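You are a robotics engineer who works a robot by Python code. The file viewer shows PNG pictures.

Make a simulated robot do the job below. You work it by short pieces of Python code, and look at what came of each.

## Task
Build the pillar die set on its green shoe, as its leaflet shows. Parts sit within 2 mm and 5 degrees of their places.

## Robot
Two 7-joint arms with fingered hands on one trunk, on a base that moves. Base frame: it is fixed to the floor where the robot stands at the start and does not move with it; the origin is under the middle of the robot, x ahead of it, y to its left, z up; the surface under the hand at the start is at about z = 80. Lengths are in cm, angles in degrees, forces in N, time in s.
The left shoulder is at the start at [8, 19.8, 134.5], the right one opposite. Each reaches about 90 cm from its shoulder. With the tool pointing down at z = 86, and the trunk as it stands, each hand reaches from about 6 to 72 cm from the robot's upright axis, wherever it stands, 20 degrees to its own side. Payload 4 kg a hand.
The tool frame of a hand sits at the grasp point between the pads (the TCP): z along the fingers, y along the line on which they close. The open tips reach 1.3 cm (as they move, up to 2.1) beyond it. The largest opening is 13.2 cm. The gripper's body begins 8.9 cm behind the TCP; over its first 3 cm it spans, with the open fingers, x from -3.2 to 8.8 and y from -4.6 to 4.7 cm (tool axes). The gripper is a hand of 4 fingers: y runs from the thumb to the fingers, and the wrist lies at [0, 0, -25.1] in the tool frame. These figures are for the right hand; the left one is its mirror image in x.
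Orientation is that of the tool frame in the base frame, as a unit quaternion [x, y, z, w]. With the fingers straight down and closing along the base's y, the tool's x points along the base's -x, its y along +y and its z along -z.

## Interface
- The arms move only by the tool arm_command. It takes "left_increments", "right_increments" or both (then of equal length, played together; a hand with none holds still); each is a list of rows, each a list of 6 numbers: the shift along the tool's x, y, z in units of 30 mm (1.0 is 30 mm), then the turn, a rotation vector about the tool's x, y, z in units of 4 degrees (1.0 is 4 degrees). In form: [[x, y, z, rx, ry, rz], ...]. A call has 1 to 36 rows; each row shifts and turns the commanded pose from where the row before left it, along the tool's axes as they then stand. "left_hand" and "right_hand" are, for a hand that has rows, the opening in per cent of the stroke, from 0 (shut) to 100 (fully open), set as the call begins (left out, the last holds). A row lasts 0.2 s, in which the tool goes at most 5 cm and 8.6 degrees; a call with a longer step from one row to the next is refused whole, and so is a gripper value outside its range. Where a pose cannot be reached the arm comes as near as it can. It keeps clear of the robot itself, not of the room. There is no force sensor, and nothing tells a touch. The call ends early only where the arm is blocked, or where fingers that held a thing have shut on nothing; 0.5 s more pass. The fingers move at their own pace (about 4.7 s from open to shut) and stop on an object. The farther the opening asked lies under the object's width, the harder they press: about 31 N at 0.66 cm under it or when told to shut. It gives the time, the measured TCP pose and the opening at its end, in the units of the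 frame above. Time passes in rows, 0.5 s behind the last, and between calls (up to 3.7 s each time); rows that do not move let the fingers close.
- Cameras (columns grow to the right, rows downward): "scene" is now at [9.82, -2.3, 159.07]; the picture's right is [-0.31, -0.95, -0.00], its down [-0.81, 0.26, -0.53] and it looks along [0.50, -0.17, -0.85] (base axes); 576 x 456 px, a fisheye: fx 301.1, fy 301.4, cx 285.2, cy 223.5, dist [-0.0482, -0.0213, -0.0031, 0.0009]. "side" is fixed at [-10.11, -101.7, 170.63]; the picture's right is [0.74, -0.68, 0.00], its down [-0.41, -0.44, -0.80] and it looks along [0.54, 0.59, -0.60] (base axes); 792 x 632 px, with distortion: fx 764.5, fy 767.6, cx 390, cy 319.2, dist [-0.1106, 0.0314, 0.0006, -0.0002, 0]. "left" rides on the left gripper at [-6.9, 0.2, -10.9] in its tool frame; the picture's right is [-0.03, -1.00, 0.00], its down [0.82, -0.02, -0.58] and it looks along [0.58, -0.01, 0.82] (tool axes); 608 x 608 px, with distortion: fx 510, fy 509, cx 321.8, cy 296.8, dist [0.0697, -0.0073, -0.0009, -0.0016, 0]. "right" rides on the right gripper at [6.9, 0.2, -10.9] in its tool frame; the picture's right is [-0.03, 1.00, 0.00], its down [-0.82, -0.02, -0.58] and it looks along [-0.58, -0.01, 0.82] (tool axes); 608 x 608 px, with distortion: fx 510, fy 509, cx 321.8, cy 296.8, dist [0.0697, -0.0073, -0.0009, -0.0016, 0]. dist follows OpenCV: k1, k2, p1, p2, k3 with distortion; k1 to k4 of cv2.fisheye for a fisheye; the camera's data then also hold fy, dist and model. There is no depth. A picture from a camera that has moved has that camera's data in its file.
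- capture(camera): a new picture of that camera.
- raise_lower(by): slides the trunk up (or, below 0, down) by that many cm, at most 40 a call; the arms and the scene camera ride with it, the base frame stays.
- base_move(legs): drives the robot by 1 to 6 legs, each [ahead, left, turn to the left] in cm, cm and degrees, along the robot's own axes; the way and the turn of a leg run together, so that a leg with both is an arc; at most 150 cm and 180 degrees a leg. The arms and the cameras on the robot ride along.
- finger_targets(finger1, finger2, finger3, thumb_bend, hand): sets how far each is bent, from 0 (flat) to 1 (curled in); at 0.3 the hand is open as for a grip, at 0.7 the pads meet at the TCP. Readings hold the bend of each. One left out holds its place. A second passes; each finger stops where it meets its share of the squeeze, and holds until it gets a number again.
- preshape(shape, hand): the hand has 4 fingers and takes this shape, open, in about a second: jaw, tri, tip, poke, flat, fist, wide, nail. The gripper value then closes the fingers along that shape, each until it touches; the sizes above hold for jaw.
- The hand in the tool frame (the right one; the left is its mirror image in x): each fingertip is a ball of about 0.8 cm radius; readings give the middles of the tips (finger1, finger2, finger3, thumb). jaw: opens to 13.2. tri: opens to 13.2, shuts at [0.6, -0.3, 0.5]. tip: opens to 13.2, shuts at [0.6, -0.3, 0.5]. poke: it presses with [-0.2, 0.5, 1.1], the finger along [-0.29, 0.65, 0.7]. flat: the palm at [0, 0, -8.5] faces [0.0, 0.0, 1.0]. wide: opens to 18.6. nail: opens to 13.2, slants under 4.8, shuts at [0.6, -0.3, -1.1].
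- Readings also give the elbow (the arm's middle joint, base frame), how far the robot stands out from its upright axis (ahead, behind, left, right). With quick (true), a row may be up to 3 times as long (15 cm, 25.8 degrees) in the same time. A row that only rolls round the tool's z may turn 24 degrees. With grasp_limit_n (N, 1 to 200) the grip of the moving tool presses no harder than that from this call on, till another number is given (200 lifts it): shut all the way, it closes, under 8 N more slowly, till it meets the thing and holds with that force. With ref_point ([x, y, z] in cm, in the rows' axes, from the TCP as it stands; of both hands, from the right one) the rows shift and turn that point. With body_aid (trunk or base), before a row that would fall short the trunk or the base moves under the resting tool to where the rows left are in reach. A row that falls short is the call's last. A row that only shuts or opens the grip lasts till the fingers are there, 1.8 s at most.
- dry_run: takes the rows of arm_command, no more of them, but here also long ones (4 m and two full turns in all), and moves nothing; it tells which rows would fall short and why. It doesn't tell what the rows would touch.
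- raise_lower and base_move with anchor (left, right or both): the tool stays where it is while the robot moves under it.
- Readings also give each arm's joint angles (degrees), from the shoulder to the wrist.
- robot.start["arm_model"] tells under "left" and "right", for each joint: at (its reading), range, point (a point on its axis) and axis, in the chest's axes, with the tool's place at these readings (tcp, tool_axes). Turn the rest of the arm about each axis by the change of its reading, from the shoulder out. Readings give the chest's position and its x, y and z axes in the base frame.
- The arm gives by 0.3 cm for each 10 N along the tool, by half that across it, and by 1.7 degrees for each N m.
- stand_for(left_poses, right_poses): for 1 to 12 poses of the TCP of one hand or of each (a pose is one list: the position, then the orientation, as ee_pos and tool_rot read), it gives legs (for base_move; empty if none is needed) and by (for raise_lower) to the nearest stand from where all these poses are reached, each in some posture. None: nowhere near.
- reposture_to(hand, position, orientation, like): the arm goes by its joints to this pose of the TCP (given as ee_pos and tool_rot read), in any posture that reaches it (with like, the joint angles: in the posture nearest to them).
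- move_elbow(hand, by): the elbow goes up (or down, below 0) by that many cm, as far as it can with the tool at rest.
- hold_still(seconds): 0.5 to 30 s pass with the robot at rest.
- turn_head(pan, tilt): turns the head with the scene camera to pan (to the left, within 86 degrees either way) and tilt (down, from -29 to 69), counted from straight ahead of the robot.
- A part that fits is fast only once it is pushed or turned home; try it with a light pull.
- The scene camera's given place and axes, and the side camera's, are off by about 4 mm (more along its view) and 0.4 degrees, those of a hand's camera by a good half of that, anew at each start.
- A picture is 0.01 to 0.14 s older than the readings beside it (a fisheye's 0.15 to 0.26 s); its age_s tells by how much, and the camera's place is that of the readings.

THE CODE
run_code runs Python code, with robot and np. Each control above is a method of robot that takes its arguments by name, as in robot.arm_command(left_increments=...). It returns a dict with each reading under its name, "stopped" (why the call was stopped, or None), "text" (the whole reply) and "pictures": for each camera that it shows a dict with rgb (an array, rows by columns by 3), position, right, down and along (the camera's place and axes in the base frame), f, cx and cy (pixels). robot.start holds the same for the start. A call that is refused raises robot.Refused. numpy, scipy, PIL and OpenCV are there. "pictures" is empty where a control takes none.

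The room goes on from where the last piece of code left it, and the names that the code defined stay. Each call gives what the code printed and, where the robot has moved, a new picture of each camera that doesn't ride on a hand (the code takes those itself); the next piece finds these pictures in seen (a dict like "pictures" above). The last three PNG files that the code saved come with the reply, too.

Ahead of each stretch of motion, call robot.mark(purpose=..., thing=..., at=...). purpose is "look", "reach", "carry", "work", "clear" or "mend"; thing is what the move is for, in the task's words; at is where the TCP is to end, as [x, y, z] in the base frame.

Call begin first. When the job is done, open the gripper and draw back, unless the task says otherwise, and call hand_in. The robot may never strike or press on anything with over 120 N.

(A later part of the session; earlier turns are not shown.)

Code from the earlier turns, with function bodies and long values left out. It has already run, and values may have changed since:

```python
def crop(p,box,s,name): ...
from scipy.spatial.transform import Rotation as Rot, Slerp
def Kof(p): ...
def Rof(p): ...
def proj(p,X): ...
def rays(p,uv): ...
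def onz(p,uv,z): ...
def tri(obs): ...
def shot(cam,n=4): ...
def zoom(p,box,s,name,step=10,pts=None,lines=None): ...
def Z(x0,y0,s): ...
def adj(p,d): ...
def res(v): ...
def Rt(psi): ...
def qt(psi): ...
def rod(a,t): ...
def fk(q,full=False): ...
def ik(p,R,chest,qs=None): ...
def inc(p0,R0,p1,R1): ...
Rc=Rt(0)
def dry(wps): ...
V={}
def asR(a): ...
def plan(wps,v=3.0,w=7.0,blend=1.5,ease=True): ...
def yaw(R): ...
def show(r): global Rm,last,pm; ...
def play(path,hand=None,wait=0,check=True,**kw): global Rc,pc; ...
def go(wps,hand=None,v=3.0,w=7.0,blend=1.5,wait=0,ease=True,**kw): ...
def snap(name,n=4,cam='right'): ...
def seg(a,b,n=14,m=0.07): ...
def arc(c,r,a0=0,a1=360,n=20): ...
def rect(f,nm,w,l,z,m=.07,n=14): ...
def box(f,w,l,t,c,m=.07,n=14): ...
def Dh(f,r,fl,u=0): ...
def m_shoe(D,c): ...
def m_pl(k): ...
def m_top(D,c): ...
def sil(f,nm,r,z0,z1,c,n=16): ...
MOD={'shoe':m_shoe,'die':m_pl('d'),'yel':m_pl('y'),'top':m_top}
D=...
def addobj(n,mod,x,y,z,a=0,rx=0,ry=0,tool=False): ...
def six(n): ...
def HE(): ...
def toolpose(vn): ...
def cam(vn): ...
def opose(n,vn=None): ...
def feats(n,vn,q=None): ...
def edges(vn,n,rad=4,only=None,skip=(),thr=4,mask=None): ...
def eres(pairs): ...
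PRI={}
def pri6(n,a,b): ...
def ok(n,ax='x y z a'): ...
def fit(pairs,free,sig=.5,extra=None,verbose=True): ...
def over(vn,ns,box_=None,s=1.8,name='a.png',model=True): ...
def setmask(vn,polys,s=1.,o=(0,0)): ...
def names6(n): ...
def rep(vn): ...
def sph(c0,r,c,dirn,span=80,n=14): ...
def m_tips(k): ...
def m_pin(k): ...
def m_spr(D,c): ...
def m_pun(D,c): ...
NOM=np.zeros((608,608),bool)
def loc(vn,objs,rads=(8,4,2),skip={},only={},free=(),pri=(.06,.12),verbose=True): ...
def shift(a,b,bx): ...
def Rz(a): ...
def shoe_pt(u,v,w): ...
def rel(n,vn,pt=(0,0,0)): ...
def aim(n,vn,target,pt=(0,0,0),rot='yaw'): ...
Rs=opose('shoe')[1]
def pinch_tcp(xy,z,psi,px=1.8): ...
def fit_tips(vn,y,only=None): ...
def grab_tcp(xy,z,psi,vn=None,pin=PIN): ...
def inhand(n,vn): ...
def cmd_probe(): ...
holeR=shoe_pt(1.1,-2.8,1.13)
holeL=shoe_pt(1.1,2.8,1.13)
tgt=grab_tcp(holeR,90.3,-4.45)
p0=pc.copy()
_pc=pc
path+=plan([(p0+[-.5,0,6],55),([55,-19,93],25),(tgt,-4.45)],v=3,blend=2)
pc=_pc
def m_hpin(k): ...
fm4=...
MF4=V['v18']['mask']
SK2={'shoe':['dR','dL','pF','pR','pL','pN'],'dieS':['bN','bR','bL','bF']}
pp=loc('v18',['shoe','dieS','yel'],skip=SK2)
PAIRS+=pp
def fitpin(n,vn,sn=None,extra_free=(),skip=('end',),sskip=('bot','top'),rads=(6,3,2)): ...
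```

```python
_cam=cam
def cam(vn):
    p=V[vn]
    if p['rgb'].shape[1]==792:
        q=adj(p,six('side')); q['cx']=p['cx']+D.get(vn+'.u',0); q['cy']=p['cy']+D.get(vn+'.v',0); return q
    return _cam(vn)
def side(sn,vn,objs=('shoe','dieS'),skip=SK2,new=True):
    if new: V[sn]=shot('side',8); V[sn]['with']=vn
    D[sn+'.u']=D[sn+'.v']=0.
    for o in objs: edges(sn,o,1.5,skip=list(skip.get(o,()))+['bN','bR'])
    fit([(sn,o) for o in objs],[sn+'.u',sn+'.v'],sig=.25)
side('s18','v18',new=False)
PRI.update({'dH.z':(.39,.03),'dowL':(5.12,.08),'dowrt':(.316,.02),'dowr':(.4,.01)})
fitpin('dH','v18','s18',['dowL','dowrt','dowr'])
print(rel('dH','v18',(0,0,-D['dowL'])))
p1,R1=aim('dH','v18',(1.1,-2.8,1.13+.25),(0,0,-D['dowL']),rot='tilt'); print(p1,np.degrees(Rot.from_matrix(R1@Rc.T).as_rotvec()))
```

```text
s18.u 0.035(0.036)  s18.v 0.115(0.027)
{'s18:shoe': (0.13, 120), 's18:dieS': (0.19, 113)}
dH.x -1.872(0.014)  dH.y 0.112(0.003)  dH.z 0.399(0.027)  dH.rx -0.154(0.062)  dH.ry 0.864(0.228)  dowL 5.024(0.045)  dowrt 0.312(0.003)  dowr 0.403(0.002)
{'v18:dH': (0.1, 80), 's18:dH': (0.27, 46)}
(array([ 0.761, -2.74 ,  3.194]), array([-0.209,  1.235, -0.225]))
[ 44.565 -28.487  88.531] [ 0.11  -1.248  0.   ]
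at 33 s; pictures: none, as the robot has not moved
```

```python
def aim2(n,vn,target,pt,rv):
    t,R=opose(n,vn); t=t+R@np.array(pt); Rd=Rot.from_rotvec(np.radians(rv)).as_matrix(); return shoe_pt(*target)+Rd@(V[vn]['pc']-t),Rd@V[vn]['Rc']
TIP=(0,0,-D['dowL'])
p1,R1=aim2('dH','v18',(1.1-.04,-2.8,1.13+.25),TIP,[.1,-1.0,0])
r=go([(p1,R1)],v=.8)
snap('v19'); V['v19']['mask']=MF4
pp=loc('v19',['shoe','dieS','yel'],skip=SK2); side('s19','v19')
print(rel('dH','v19',TIP))
edges('s19','dH',1.5,thr=2,skip=('bot','top'))
over('v19',['dH','dieS'],(260,90,370,240),7,name='v19.png');over('s19',['dH','dieS'],(295,383,340,433),20,name='b.png')
```

```text
t 34.5 stopped None cmd [ 44.545 -28.483  88.522] -4.45 meas [ 44.58 -28.54  88.48] d [ 0.035 -0.057 -0.042] drot [-0.007  0.423 -0.135] gap 0.21 bend [0.7, 0.71, 0.72, 0.69]
   tips [[1.84, 0.9, 0.49], [-1.79, 0.5, 0.41], [-1.8, -0.45, 0.38], [1.76, -0.91, 0.48]] q [13.5, -22.4, 63.8, 70.7, 122.5, 144.9, 23.5] chest [0.24, -0.06, 131.26]
v19 cam in cmd tool [  6.903   0.207 -10.878] in meas tool [  7.022   0.237 -10.87 ] rot [0.261 0.174 0.225]
v19.0 -0.132(0.004)  v19.1 0.069(0.007)  v19.2 0.027(0.005)  v19.3 -0.088(0.057)  v19.4 0.424(0.023)  v19.5 -0.187(0.014)
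{'v19:shoe': (0.15, 47), 'v19:dieS': (0.18, 89), 'v19:yel': (0.16, 104)}
v19 reported-cmd [-0.041 -0.066 -0.042] [-0.243  0.194 -0.229] fit [-0.132  0.069  0.027 -0.088  0.424 -0.187]
s19.u 0.028(0.036)  s19.v 0.118(0.027)
{'s19:shoe': (0.13, 117), 's19:dieS': (0.18, 112)}
(array([ 1.112, -2.792,  1.372]), array([-0.097,  0.29 , -0.186]))
at 35 s; pictures: scene, side, v19.png, b.png
```

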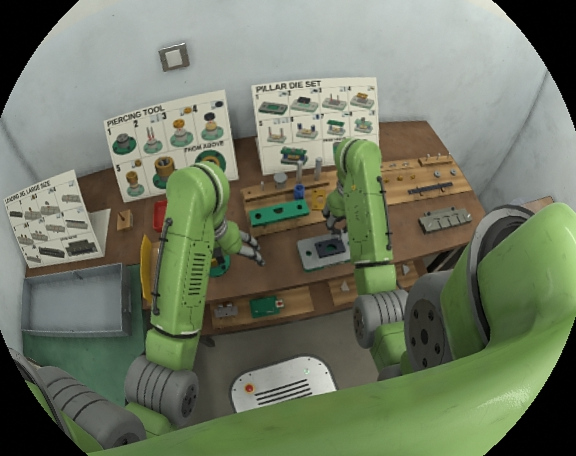

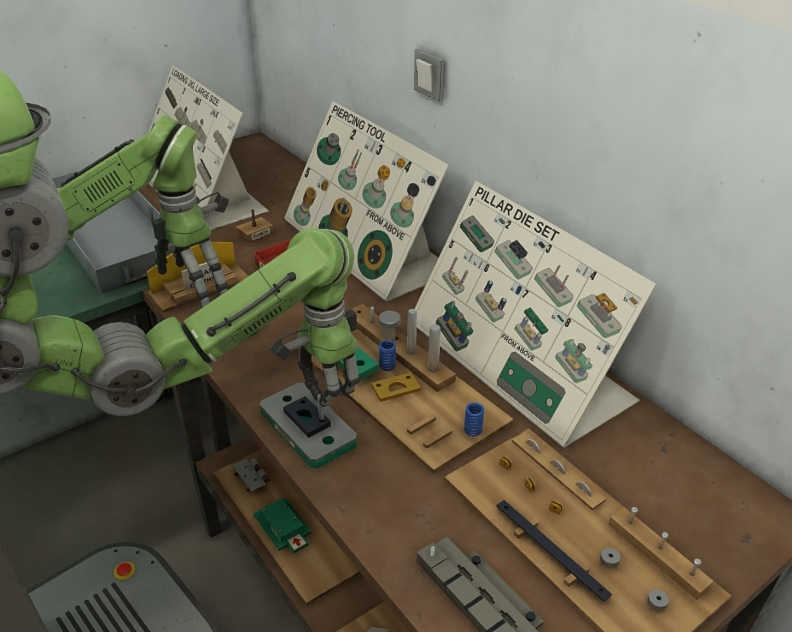

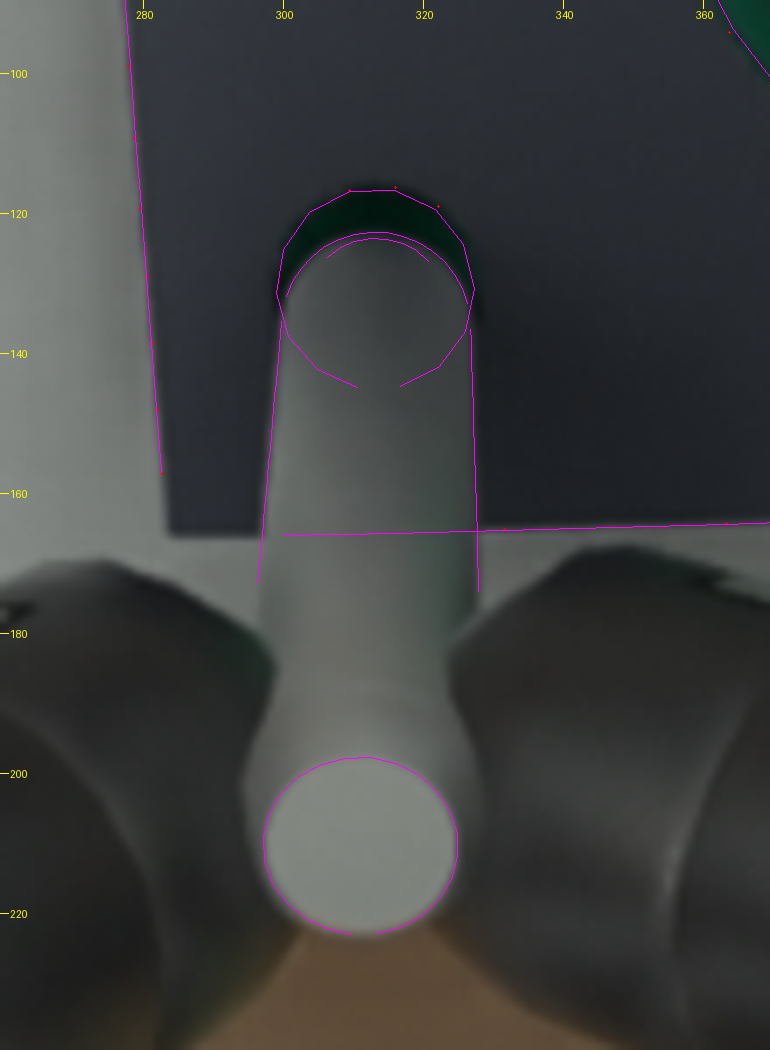

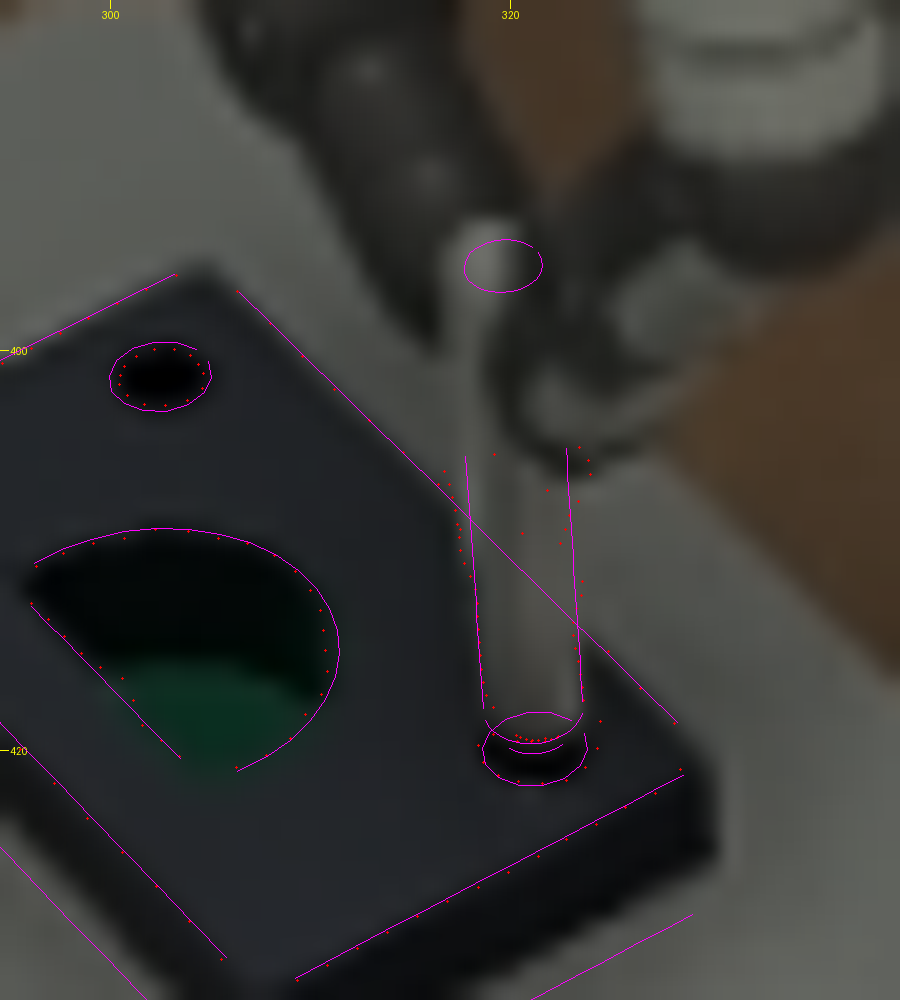

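```python
PAIRS+=pp
def down(dz,step=.3,dxy=(0,0),**kw):
    n=max(1,int(np.ceil(abs(dz)/step-1e-6))); p0=pc.copy(); d=Rs@[dxy[0],dxy[1],0]
    return play([(p0+d*min(1,(i+1)/min(n,2))+[0,0,-dz*(i+1)/n],Rc) for i in range(n)],**kw)
def topchk(n,vn):
    for rad in(8,4,2):
        edges(vn,n,rad,mask=NOM,thr=2.5,only=['top']); fit([(vn,n)],ok(n,'y z'),sig=max(.5,rad/4),verbose=rad==2)
    print('top',rel(n,vn)[0])
r=down(1.5)
snap('v20'); V['v20']['mask']=MF4
pp=loc('v20',['shoe','dieS','yel'],skip=SK2,pri=(.3,.5),rads=(12,6,3,2)); topchk('dH','v20')
```

```text
t 36.0 stopped None cmd [ 44.545 -28.483  87.022] -4.45 meas [ 44.46 -28.47  87.08] d [-0.085  0.013  0.058] drot [-0.13   0.198 -0.137] gap 0.21 bend [0.7, 0.71, 0.72, 0.69]
   tips [[1.84, 0.9, 0.49], [-1.79, 0.5, 0.41], [-1.8, -0.45, 0.38], [1.76, -0.91, 0.48]] q [13.5, -21.4, 60.1, 71.9, 124.9, 141.7, 25.9] chest [0.25, -0.06, 131.26]
v20 cam in cmd tool [  6.959   0.273 -10.819] in meas tool [  6.91    0.222 -10.738] rot [0.164 0.171 0.249]
v20.0 -0.148(0.003)  v20.1 0.084(0.006)  v20.2 -0.030(0.005)  v20.3 -0.094(0.063)  v20.4 0.422(0.020)  v20.5 -0.163(0.013)
{'v20:shoe': (0.19, 42), 'v20:dieS': (0.23, 87), 'v20:yel': (0.16, 132)}
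v20 reported-cmd [-0.09   0.019 -0.102] [-0.146  0.183 -0.251] fit [-0.148  0.084 -0.03  -0.094  0.422 -0.163]
dH.y 0.111(0.004)  dH.z 0.395(0.008)
{'v20:dH': (0.12, 24)}
top [ 1.12  -2.772  4.836]
at 36 s; pictures: scene, side, v20.png
```

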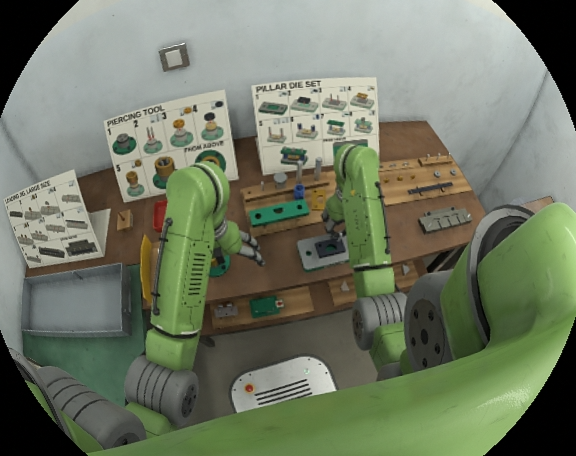

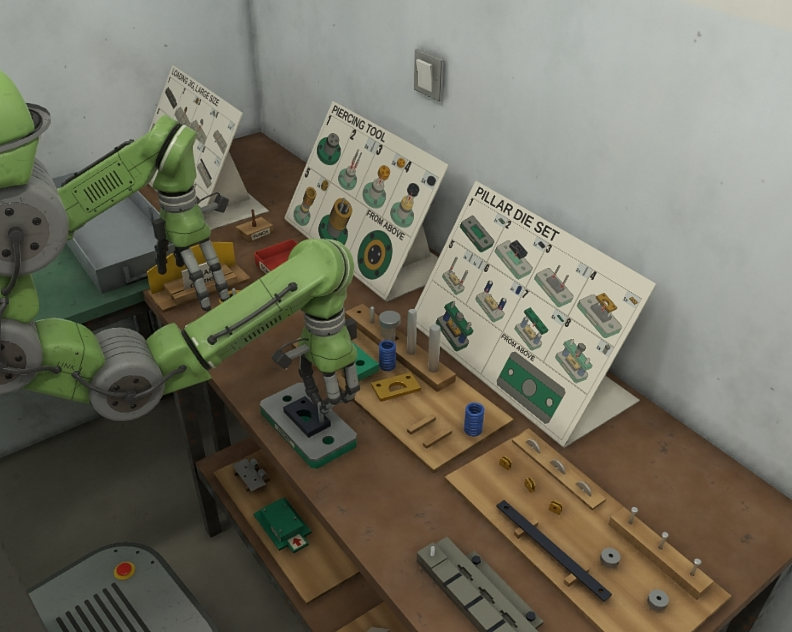

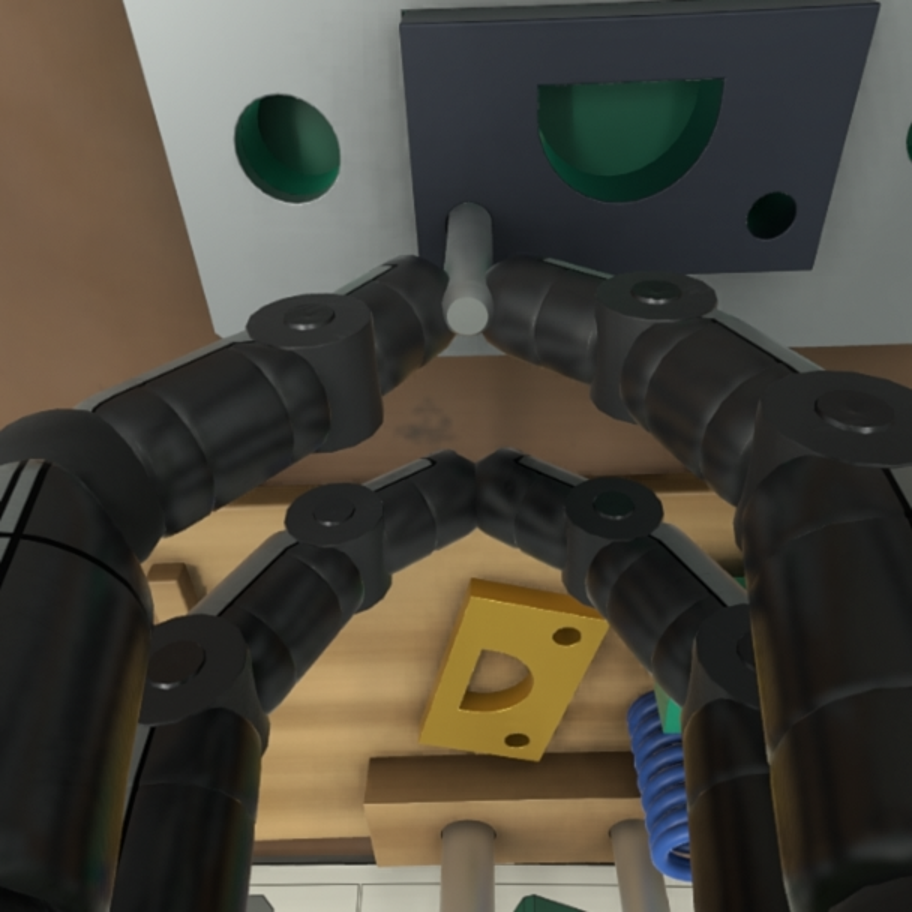

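```python
q=cam('v6'); q2=dict(q); q2['rgb']=np.clip((q['rgb']/255.)**.6*330,0,255).astype(np.uint8)
def circ(u,v,w,r): return proj(q,np.array([shoe_pt(u+r*np.cos(t),v+r*np.sin(t),w) for t in np.linspace(0,2*np.pi,25)]))
pts=np.concatenate([circ(1.1,-2.8,-.474-1.2,.41),circ(1.1,2.8,-.474-1.5,.41),circ(0,-6.2,-2.0,.97),circ(0,6.2,-1.7,.82)])
zoom(q2,(100,55,275,150),7,'a.png',20,pts); zoom(q2,(380,55,555,150),7,'b.png',20,pts)
```

```text
at 36 s; pictures: a.png, b.png
```

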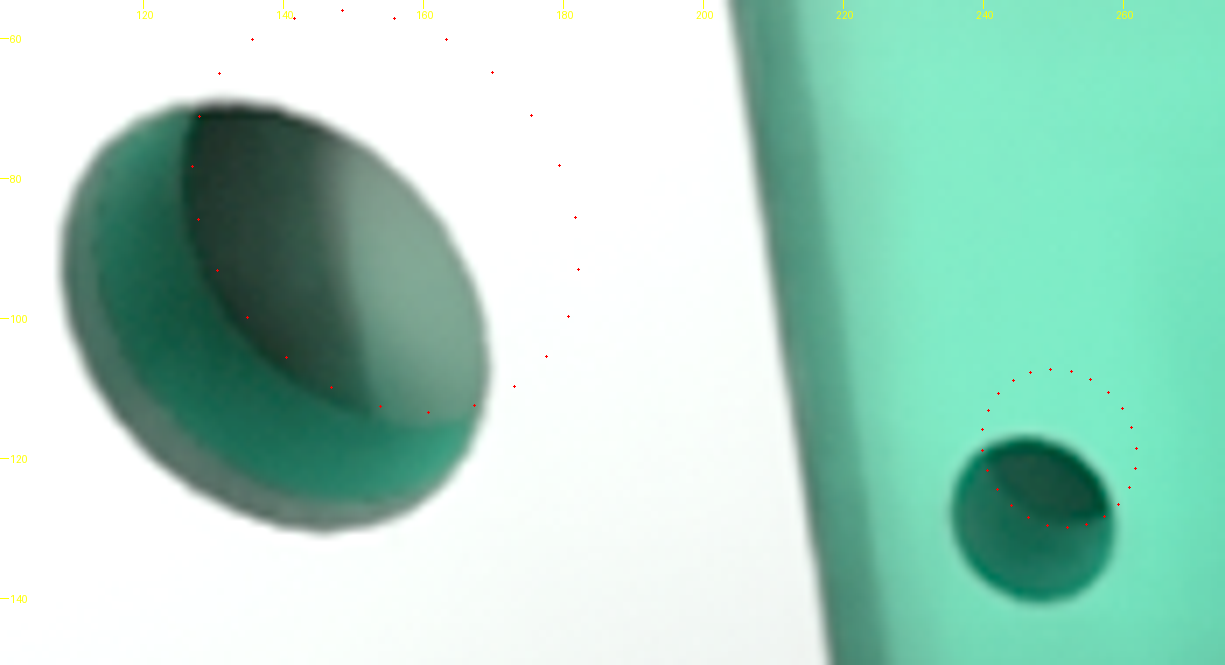

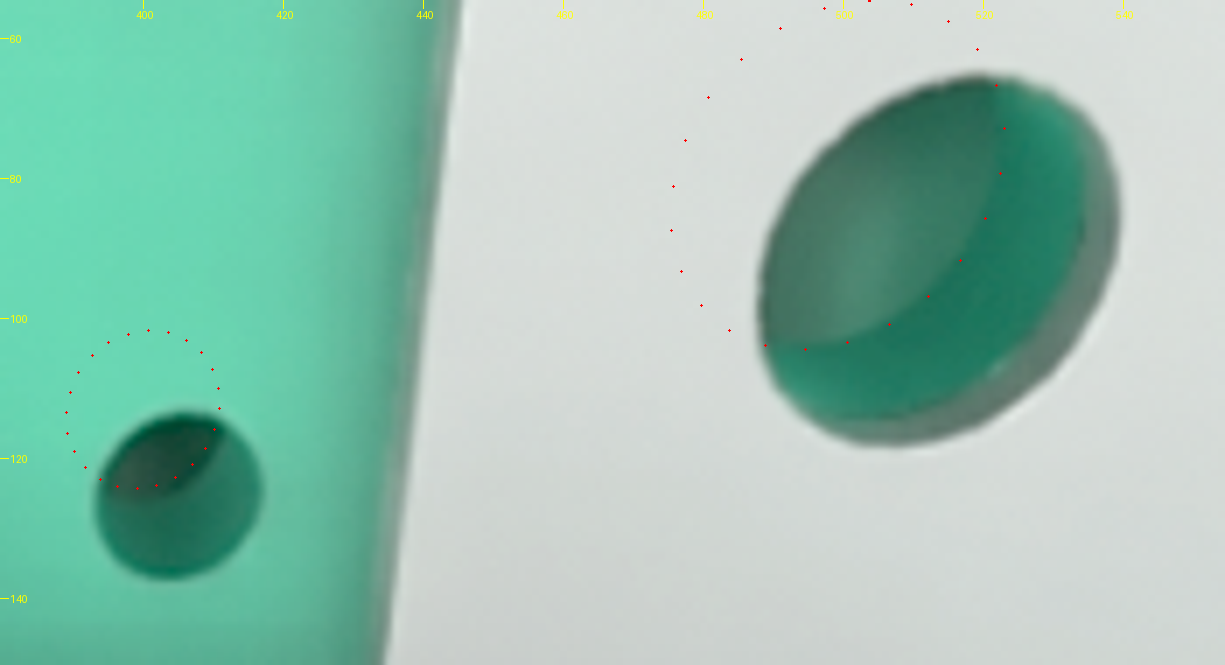

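```python
robot.mark(purpose='work',thing='first dowel',at=[float(pc[0]),float(pc[1]),85.3])
r=down(1.75,dxy=(0,-.015))
snap('v21'); V['v21']['mask']=MF4
pp=loc('v21',['shoe','dieS','yel'],skip=SK2,pri=(.3,.5),rads=(12,6,3,2)); topchk('dH','v21')
```

```text
t 37.4 stopped None cmd [ 44.544 -28.498  85.272] -4.45 meas [ 44.56 -28.44  85.28] d [0.016 0.058 0.008] drot [-0.13   0.198 -0.137] gap 0.21 bend [0.7, 0.71, 0.72, 0.69]
   tips [[1.84, 0.9, 0.49], [-1.79, 0.5, 0.41], [-1.8, -0.45, 0.38], [1.76, -0.91, 0.48]] q [13.5, -20.3, 56.5, 72.7, 127.5, 138.3, 28.5] chest [0.24, -0.06, 131.26]
v21 cam in cmd tool [  6.951   0.218 -10.949] in meas tool [  6.999   0.115 -10.919] rot [0.362 0.204 0.217]
v21.0 -0.133(0.003)  v21.1 0.086(0.004)  v21.2 0.182(0.004)  v21.3 -0.081(0.056)  v21.4 0.416(0.017)  v21.5 -0.163(0.012)
{'v21:shoe': (0.2, 42), 'v21:dieS': (0.22, 81), 'v21:yel': (0.16, 140)}
v21 reported-cmd [-0.097 -0.069  0.024] [-0.342  0.232 -0.223] fit [-0.133  0.086  0.182 -0.081  0.416 -0.163]
dH.y 0.110(0.004)  dH.z 0.397(0.007)
{'v21:dH': (0.09, 24)}
top [ 1.134 -2.784  3.299]
at 37 s; pictures: scene, side, v21.png
```

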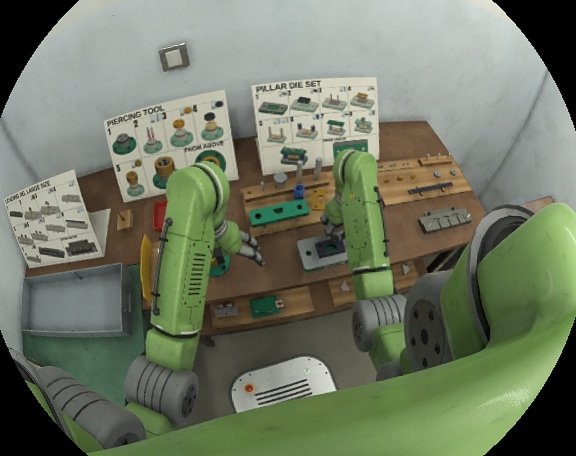

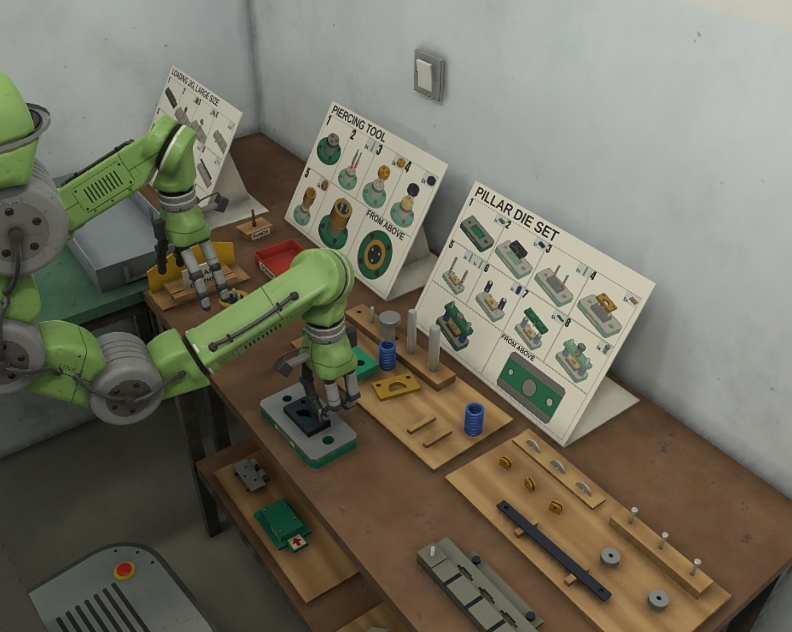

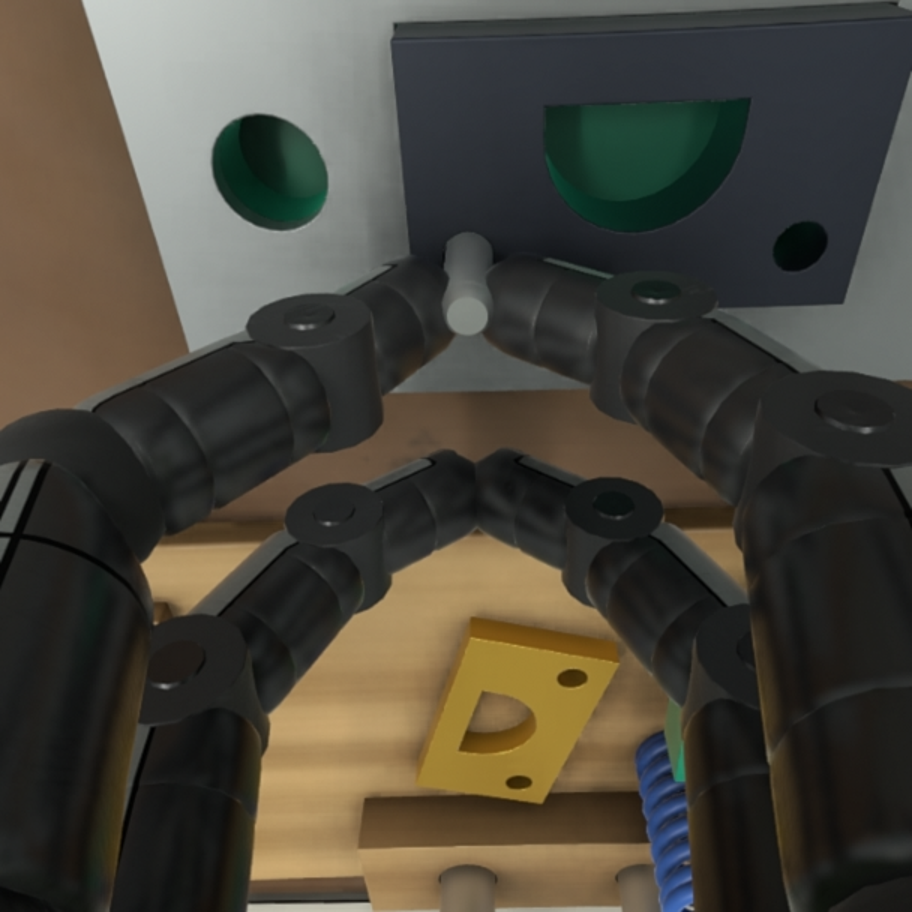

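```python
r=down(.3,.15)
snap('v22'); V['v22']['mask']=MF4
pp=loc('v22',['shoe','dieS','yel'],skip=SK2,pri=(.3,.5),rads=(12,6,3,2)); topchk('dH','v22')
```

```text
t 38.2 stopped None cmd [ 44.544 -28.498  84.972] -4.45 meas [ 44.56 -28.46  85.39] d [0.016 0.038 0.418] drot [-0.13   0.198 -0.137] gap 0.27 bend [0.7, 0.71, 0.72, 0.69]
   tips [[1.84, 0.9, 0.49], [-1.79, 0.5, 0.41], [-1.8, -0.45, 0.38], [1.8, -0.81, 0.46]] q [13.5, -20.0, 56.1, 72.6, 127.6, 138.0, 28.7] chest [0.18, 0.05, 131.32]
v22 cam in cmd tool [  6.969   0.388 -11.259] in meas tool [  7.026   0.303 -10.819] rot [0.313 0.106 0.299]
v22.0 -0.112(0.003)  v22.1 0.088(0.004)  v22.2 0.333(0.004)  v22.3 -0.103(0.056)  v22.4 0.370(0.017)  v22.5 -0.219(0.012)
{'v22:shoe': (0.22, 41), 'v22:dieS': (0.23, 81), 'v22:yel': (0.16, 141)}
v22 reported-cmd [-0.089  0.099  0.346] [-0.298  0.13  -0.304] fit [-0.112  0.088  0.333 -0.103  0.37  -0.219]
dH.y 0.119(0.004)  dH.z 0.511(0.007)
{'v22:dH': (0.16, 24)}
top [ 1.154 -2.77   3.262]
at 38 s; pictures: scene, side, v22.png
```

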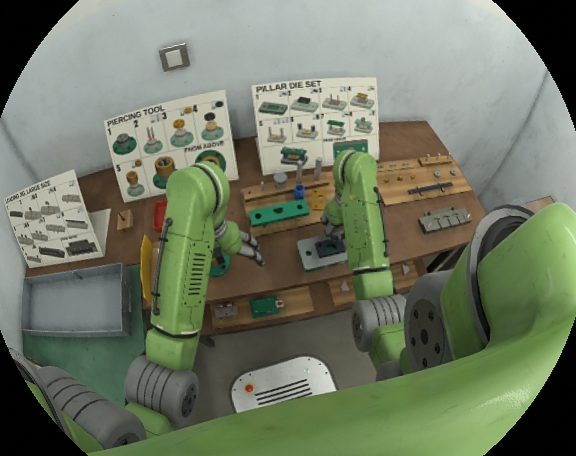

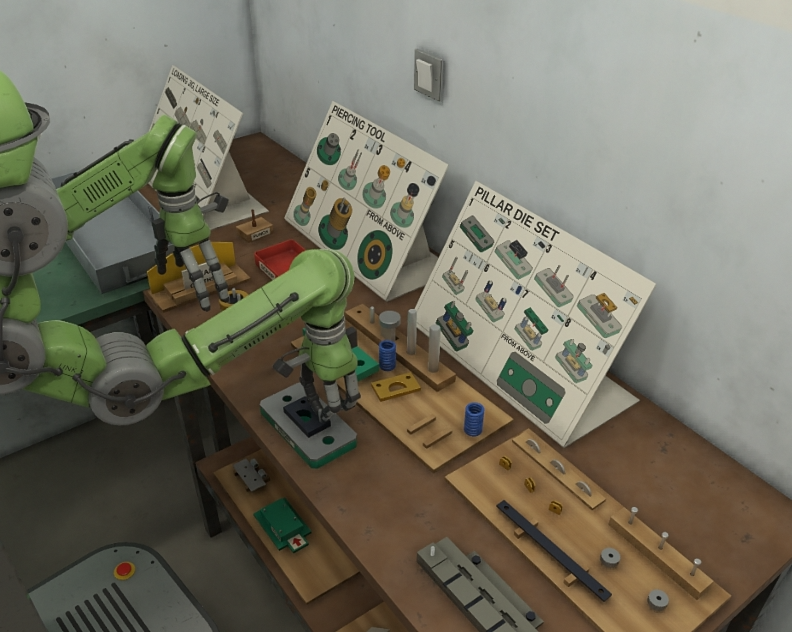

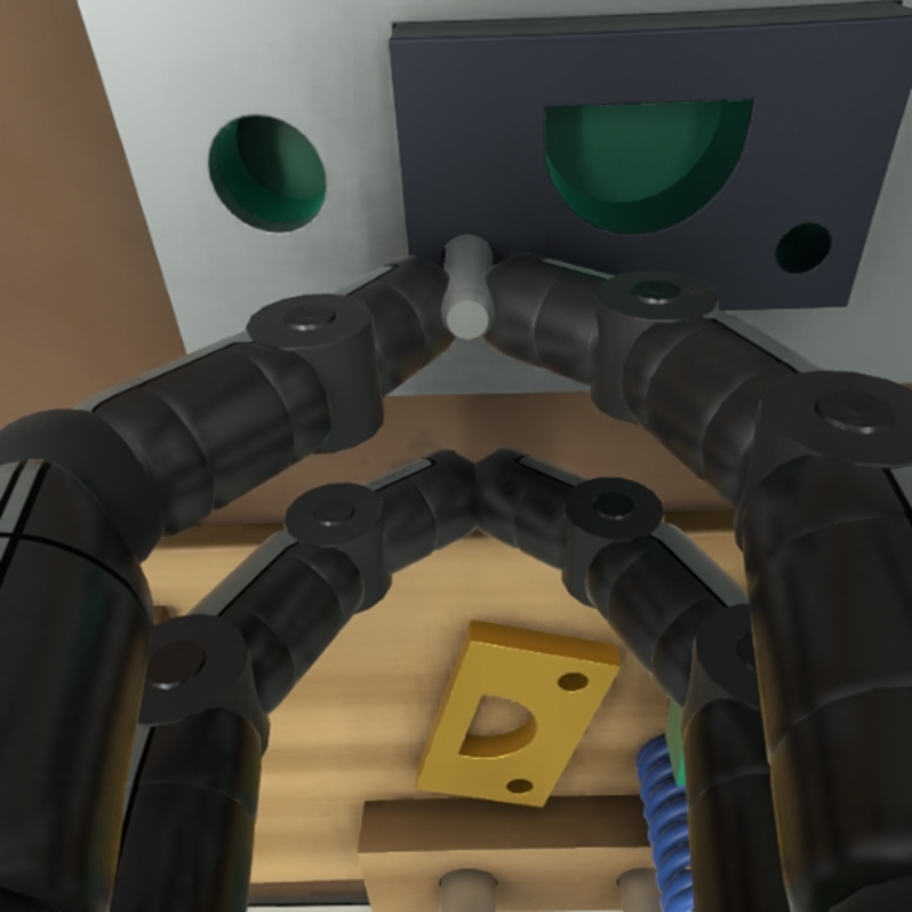

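```python
robot.mark(purpose='clear',thing='first dowel',at=[44.5,-28.5,88.5])
r=play([(pc+[0,0,.25],Rc)],hand=17,wait=1)
g=grab_tcp(opose('d2')[0],86.15,55,'v15')
robot.mark(purpose='reach',thing='second dowel',at=[float(x) for x in g])
r=go([(pc+[0,0,4],-4.45),([55,-19,92.5],30),(g+[-1,-.3,5.5],55),(g+[0,0,2.2],55)],v=3,blend=1.5)
snap('v23'); loc('v23',['d2','pun'],pri=(.06,.12),only={'pun':['top']}); print(inhand('d2','v23')[0])
```

```text
t 39.1 stopped None cmd [ 44.544 -28.498  85.222] -4.45 meas [ 44.47 -28.42  85.17] d [-0.074  0.078 -0.052] drot [-0.13   0.198 -0.137] gap 1.24 bend [0.66, 0.69, 0.69, 0.66]
   tips [[1.82, 1.39, 0.48], [-1.82, 1.09, 0.45], [-1.81, -1.13, 0.41], [1.88, -1.43, 0.48]] q [13.5, -20.3, 56.2, 72.8, 127.7, 138.0, 28.7] chest [0.18, -0.07, 131.37]
t 42.4 stopped None cmd [ 67.747 -11.826  88.298] 55.0 meas [ 67.61 -11.69  88.17] d [-0.137  0.136 -0.128] drot [-0.102 -0.053 -0.076] gap 2.28 bend [0.63, 0.63, 0.63, 0.63]
   tips [[1.8, 1.97, 0.48], [-1.79, 1.91, 0.49], [-1.8, -1.95, 0.47], [1.74, -1.87, 0.44]] q [-7.7, 48.5, 16.9, 26.1, 143.8, 111.2, 6.7] chest [0.35, 0.08, 131.4]
v23 cam in cmd tool [  6.932   0.477 -10.862] in meas tool [  6.975   0.259 -10.984] rot [ 0.143 -0.107  0.136]
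v23.0 -0.093(0.008)  v23.1 0.239(0.005)  v23.2 0.026(0.021)  v23.3 0.021(0.100)  v23.4 0.056(0.101)  v23.5 0.037(0.072)
{'v23:d2': (0.1, 54), 'v23:pun': (0.19, 9)}
v23 reported-cmd [-0.198  0.124 -0.024] [ 0.005 -0.178 -0.136] fit [-0.093  0.239  0.026  0.021  0.056  0.037]
[-1.933 -0.171 -1.797]
at 42 s; pictures: scene, side, v23.png
```

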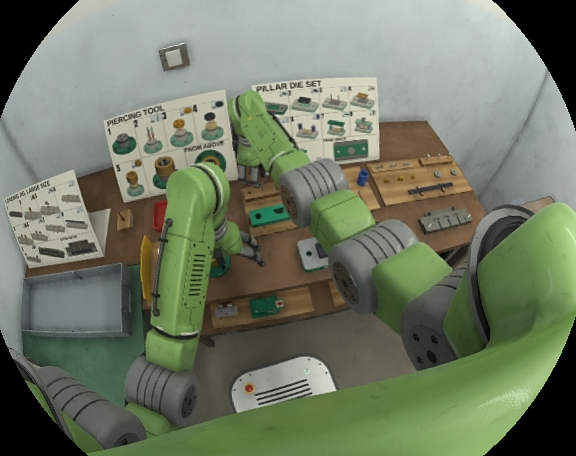

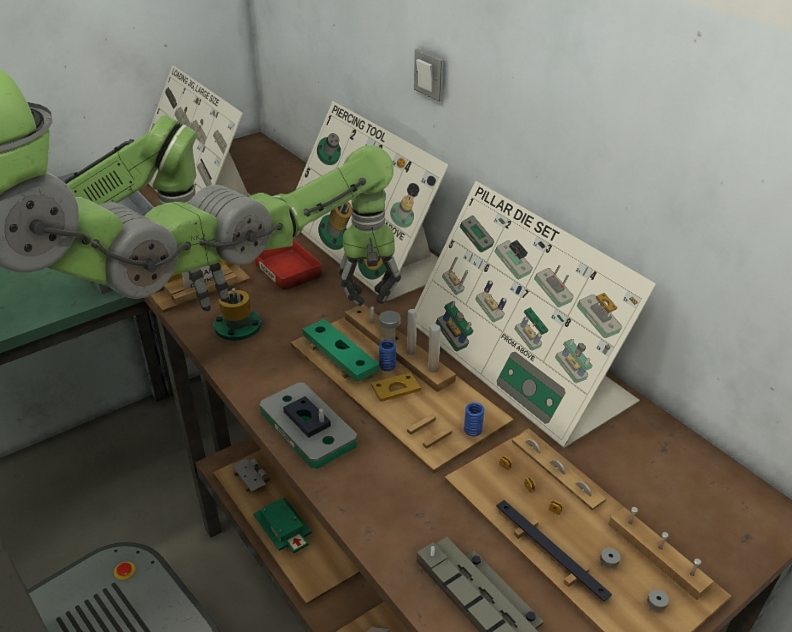

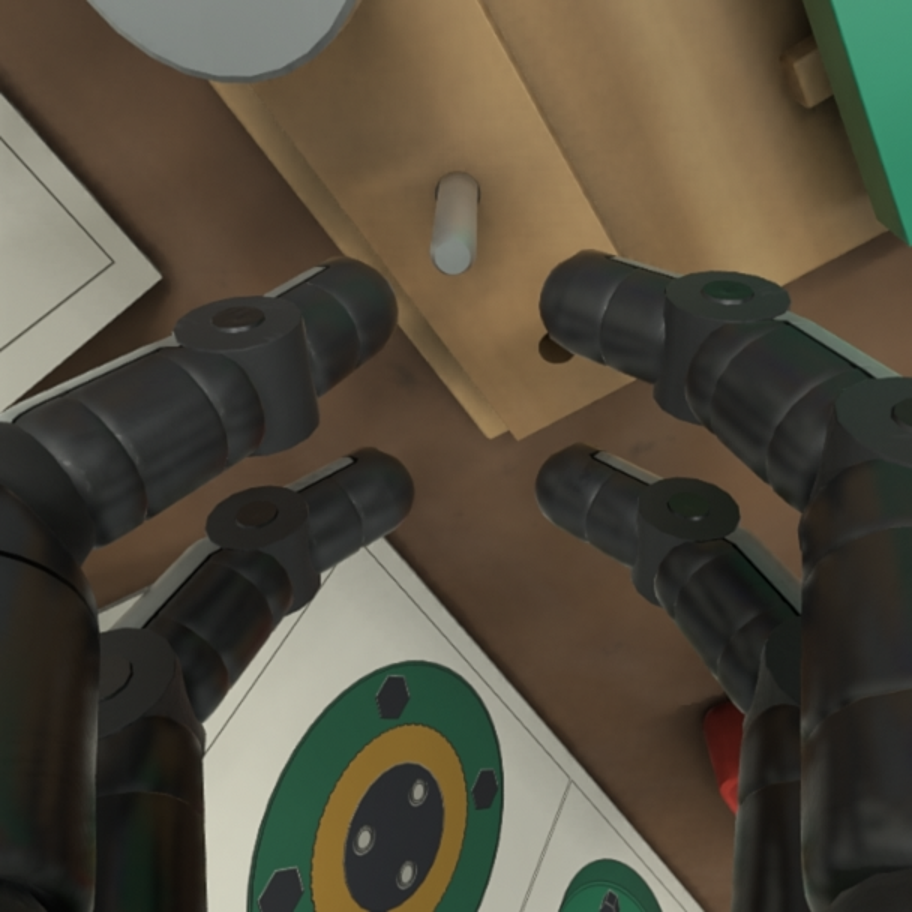

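```python
PIN=np.array([-1.85,.1,0])
g=grab_tcp(opose('d2')[0],86.15,55,'v23',PIN)
r=go([(g+[0,0,1.2],55),(g,55)],v=.8,blend=.3)
snap('v24'); loc('v24',['d2','pun'],pri=(.1,.12),only={'pun':['top']}); print(inhand('d2','v24')[0])
```

```text
t 44.7 stopped None cmd [ 67.921 -12.049  86.124] 55.0 meas [ 67.99 -12.07  86.06] d [ 0.069 -0.021 -0.064] drot [ 0.     0.    -0.076] gap 2.28 bend [0.63, 0.63, 0.63, 0.63]
   tips [[1.8, 1.97, 0.48], [-1.79, 1.91, 0.49], [-1.8, -1.95, 0.47], [1.74, -1.87, 0.44]] q [-7.5, 52.4, 10.4, 24.3, 146.7, 105.3, 9.3] chest [0.34, 0.08, 131.4]
v24 cam in cmd tool [  6.871   0.256 -10.936] in meas tool [  6.893   0.316 -11.   ] rot [ 0.136 -0.019  0.107]
v24.0 0.038(0.005)  v24.1 0.129(0.006)  v24.2 0.012(0.015)  v24.3 -0.034(0.094)  v24.4 0.027(0.095)  v24.5 0.023(0.065)
{'v24:d2': (0.13, 53), 'v24:pun': (0.04, 11)}
v24 reported-cmd [0.004 0.037 0.039] [-0.063 -0.123 -0.107] fit [ 0.038  0.129  0.012 -0.034  0.027  0.023]
[-1.835  0.271  0.391]
at 45 s; pictures: scene, side, v24.png
```

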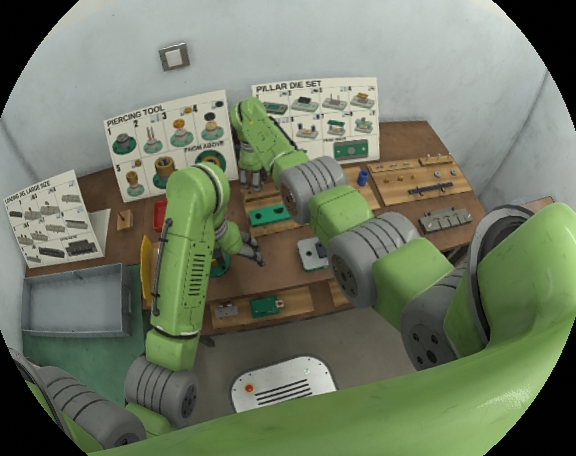

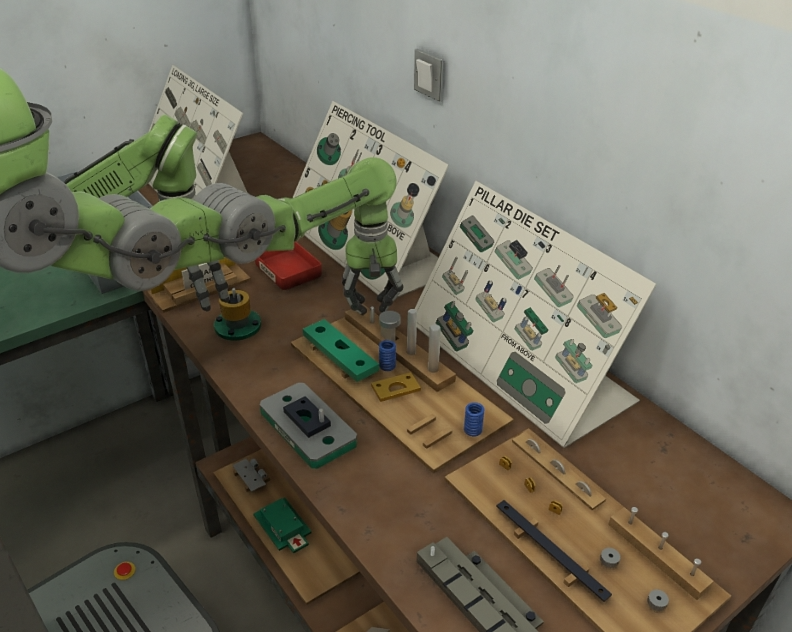

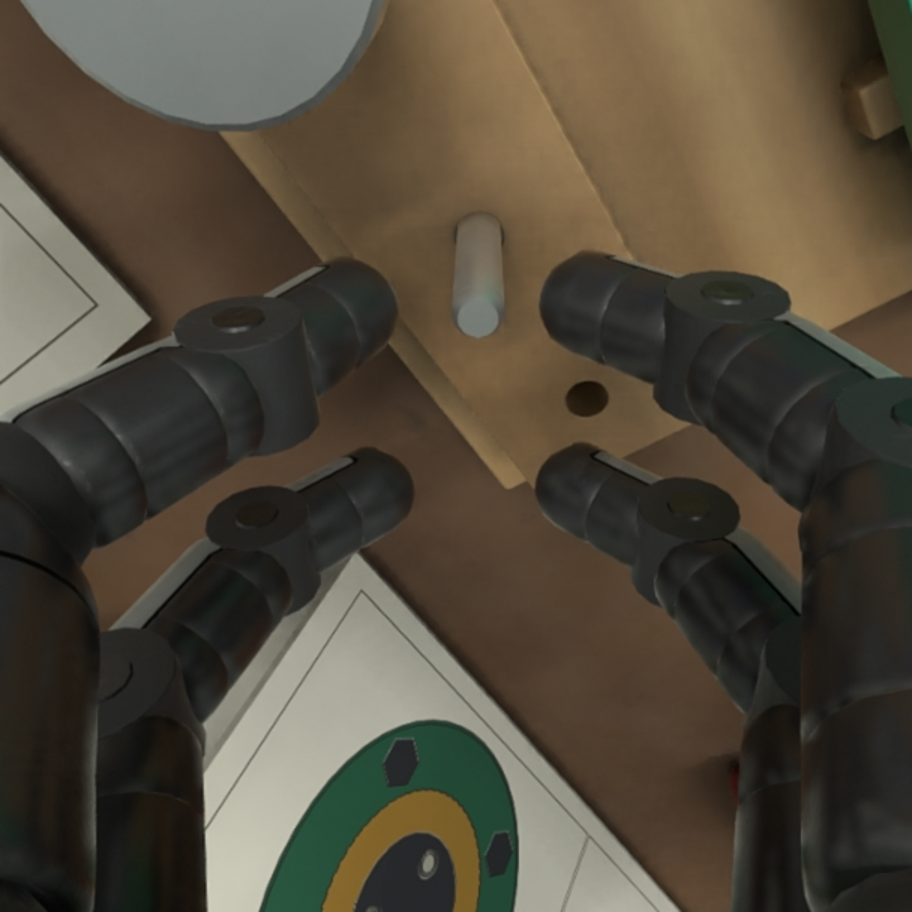

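```python
r=play([(pc+Rz(55)@[0.01,.15,0],Rc)],hand=0,wait=5,grasp_limit_n=14)
snap('v25'); zoom(V['v25'],(200,100,420,380),4,'v25.png',20)
```

```text
t 46.4 stopped None cmd [ 67.804 -11.955  86.124] 55.0 meas [ 67.76 -11.97  86.07] d [-0.044 -0.015 -0.054] drot [-0.053  0.102 -0.076] gap 0.36 bend [0.7, 0.71, 0.71, 0.68]
   tips [[1.84, 0.85, 0.48], [-1.75, 0.49, 0.38], [-1.8, -0.55, 0.45], [1.85, -0.89, 0.51]] q [-7.5, 51.6, 11.1, 24.7, 146.5, 105.8, 9.1] chest [0.35, 0.08, 131.4]
v25 cam in cmd tool [  6.978   0.332 -10.846] in meas tool [  6.959   0.306 -10.887] rot [0.072 0.04  0.143]
at 46 s; pictures: scene, side, v25.png
```

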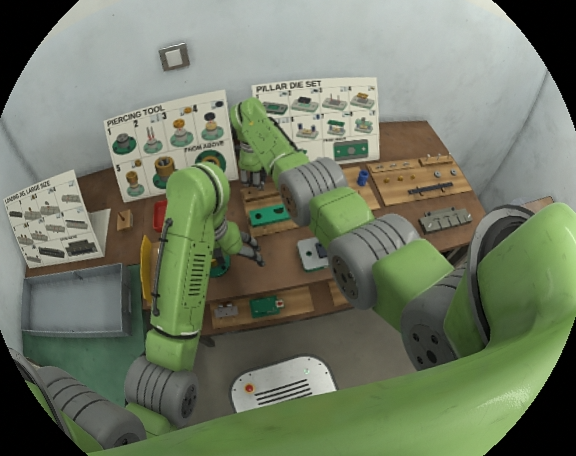

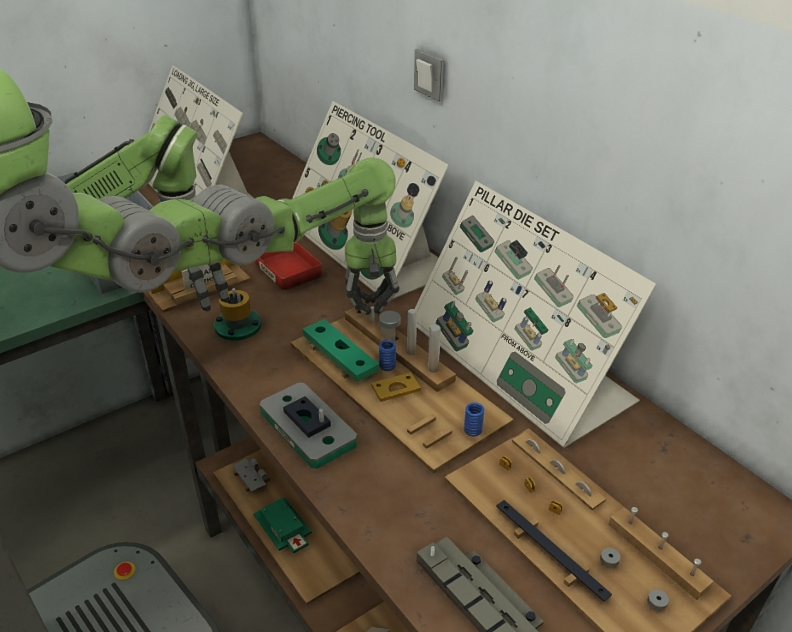

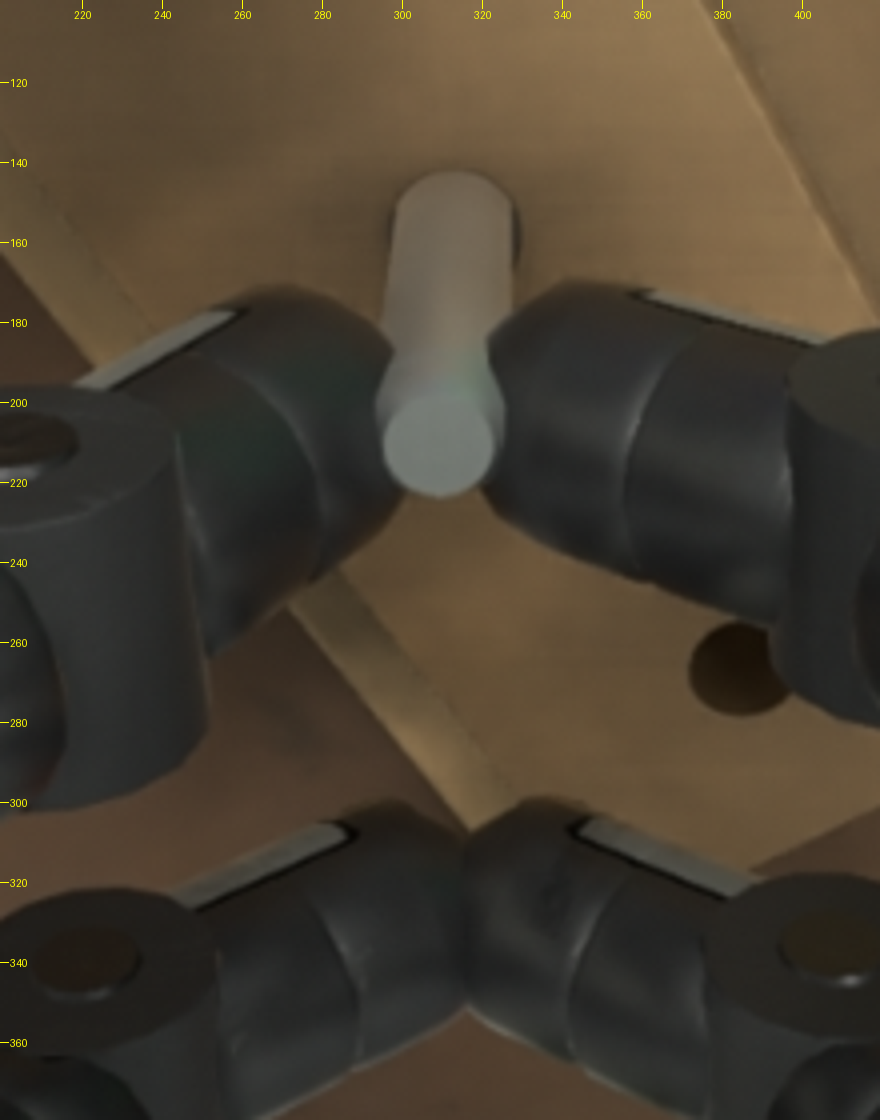

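```python
def lift_go(zs,wps,**kw):
    global pc
    p0=pc.copy(); path=[(p0+[0,0,z],Rc) for z in zs]
    pk={k:kw.pop(k) for k in('v','w','blend') if k in kw}
    pc=path[-1][0]
    try: path+=plan(wps,**pk)
    finally: pc=p0
    return play(path,**kw)
tgt=grab_tcp(holeL,89.3,-4.45,None,PIN)+[.13,-.06,0]
robot.mark(purpose='carry',thing='second dowel',at=[float(tgt[0]),float(tgt[1]),85.4])
r=lift_go((.4,1.1,1.9,2.9),[(pc+[-.5,0,6.5],55),([55,-17,93],25),(tgt+[0,0,1.5],-4.45),(tgt,-4.45)],v=3,blend=1.5,wait=1)
snap('v26'); V['v26']['mask']=MF4
pp=loc('v26',['shoe','dieS','top'],skip=SK2); side('s26','v26')
D['dH.z']=.39;D['dowL']=5.04;TIP=(0,0,-5.04)
fitpin('dH','v26','s26')
print(rel('dH','v26',TIP))
over('v26',['dH','dieS','shoe','top'],name='v26.png');over('s26',['dH','dieS'],(278,362,330,425),16,name='b.png')
```

```text
t 50.9 stopped None cmd [ 44.915 -22.885  89.3  ] -4.45 meas [ 44.94 -22.78  89.16] d [ 0.025  0.105 -0.14 ] drot [ 0.     0.    -0.136] gap 0.42 bend [0.69, 0.71, 0.71, 0.68]
   tips [[1.84, 0.85, 0.48], [-1.78, 0.59, 0.43], [-1.81, -0.64, 0.43], [1.84, -1.01, 0.59]] q [4.7, -23.6, 66.2, 70.4, 119.7, 148.3, 29.6] chest [0.21, -0.14, 131.09]
v26 cam in cmd tool [  7.113   0.224 -10.77 ] in meas tool [  7.131   0.1   -10.91 ] rot [ 0.062 -0.189  0.228]
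v26.0 -0.140(0.005)  v26.1 0.126(0.008)  v26.2 -0.007(0.006)  v26.3 0.114(0.061)  v26.4 -0.028(0.035)  v26.5 -0.088(0.020)
{'v26:shoe': (0.17, 55), 'v26:dieS': (0.22, 95), 'v26:top': (0.13, 47)}
v26 reported-cmd [-0.179 -0.001 -0.107] [-0.076 -0.184 -0.228] fit [-0.14   0.126 -0.007  0.114 -0.028 -0.088]
s26.u 0.029(0.035)  s26.v 0.094(0.026)
{'s26:shoe': (0.11, 120), 's26:dieS': (0.2, 110)}
dH.x -1.876(0.011)  dH.y 0.085(0.003)  dH.z 0.362(0.023)  dH.rx -1.515(0.061)  dH.ry 0.487(0.090)
{'v26:dH': (0.1, 80), 's26:dH': (0.51, 47)}
(array([1.017, 2.729, 2.083]), array([-1.399,  0.469, -0.086]))
at 51 s; pictures: scene, side, v26.png, b.png
```

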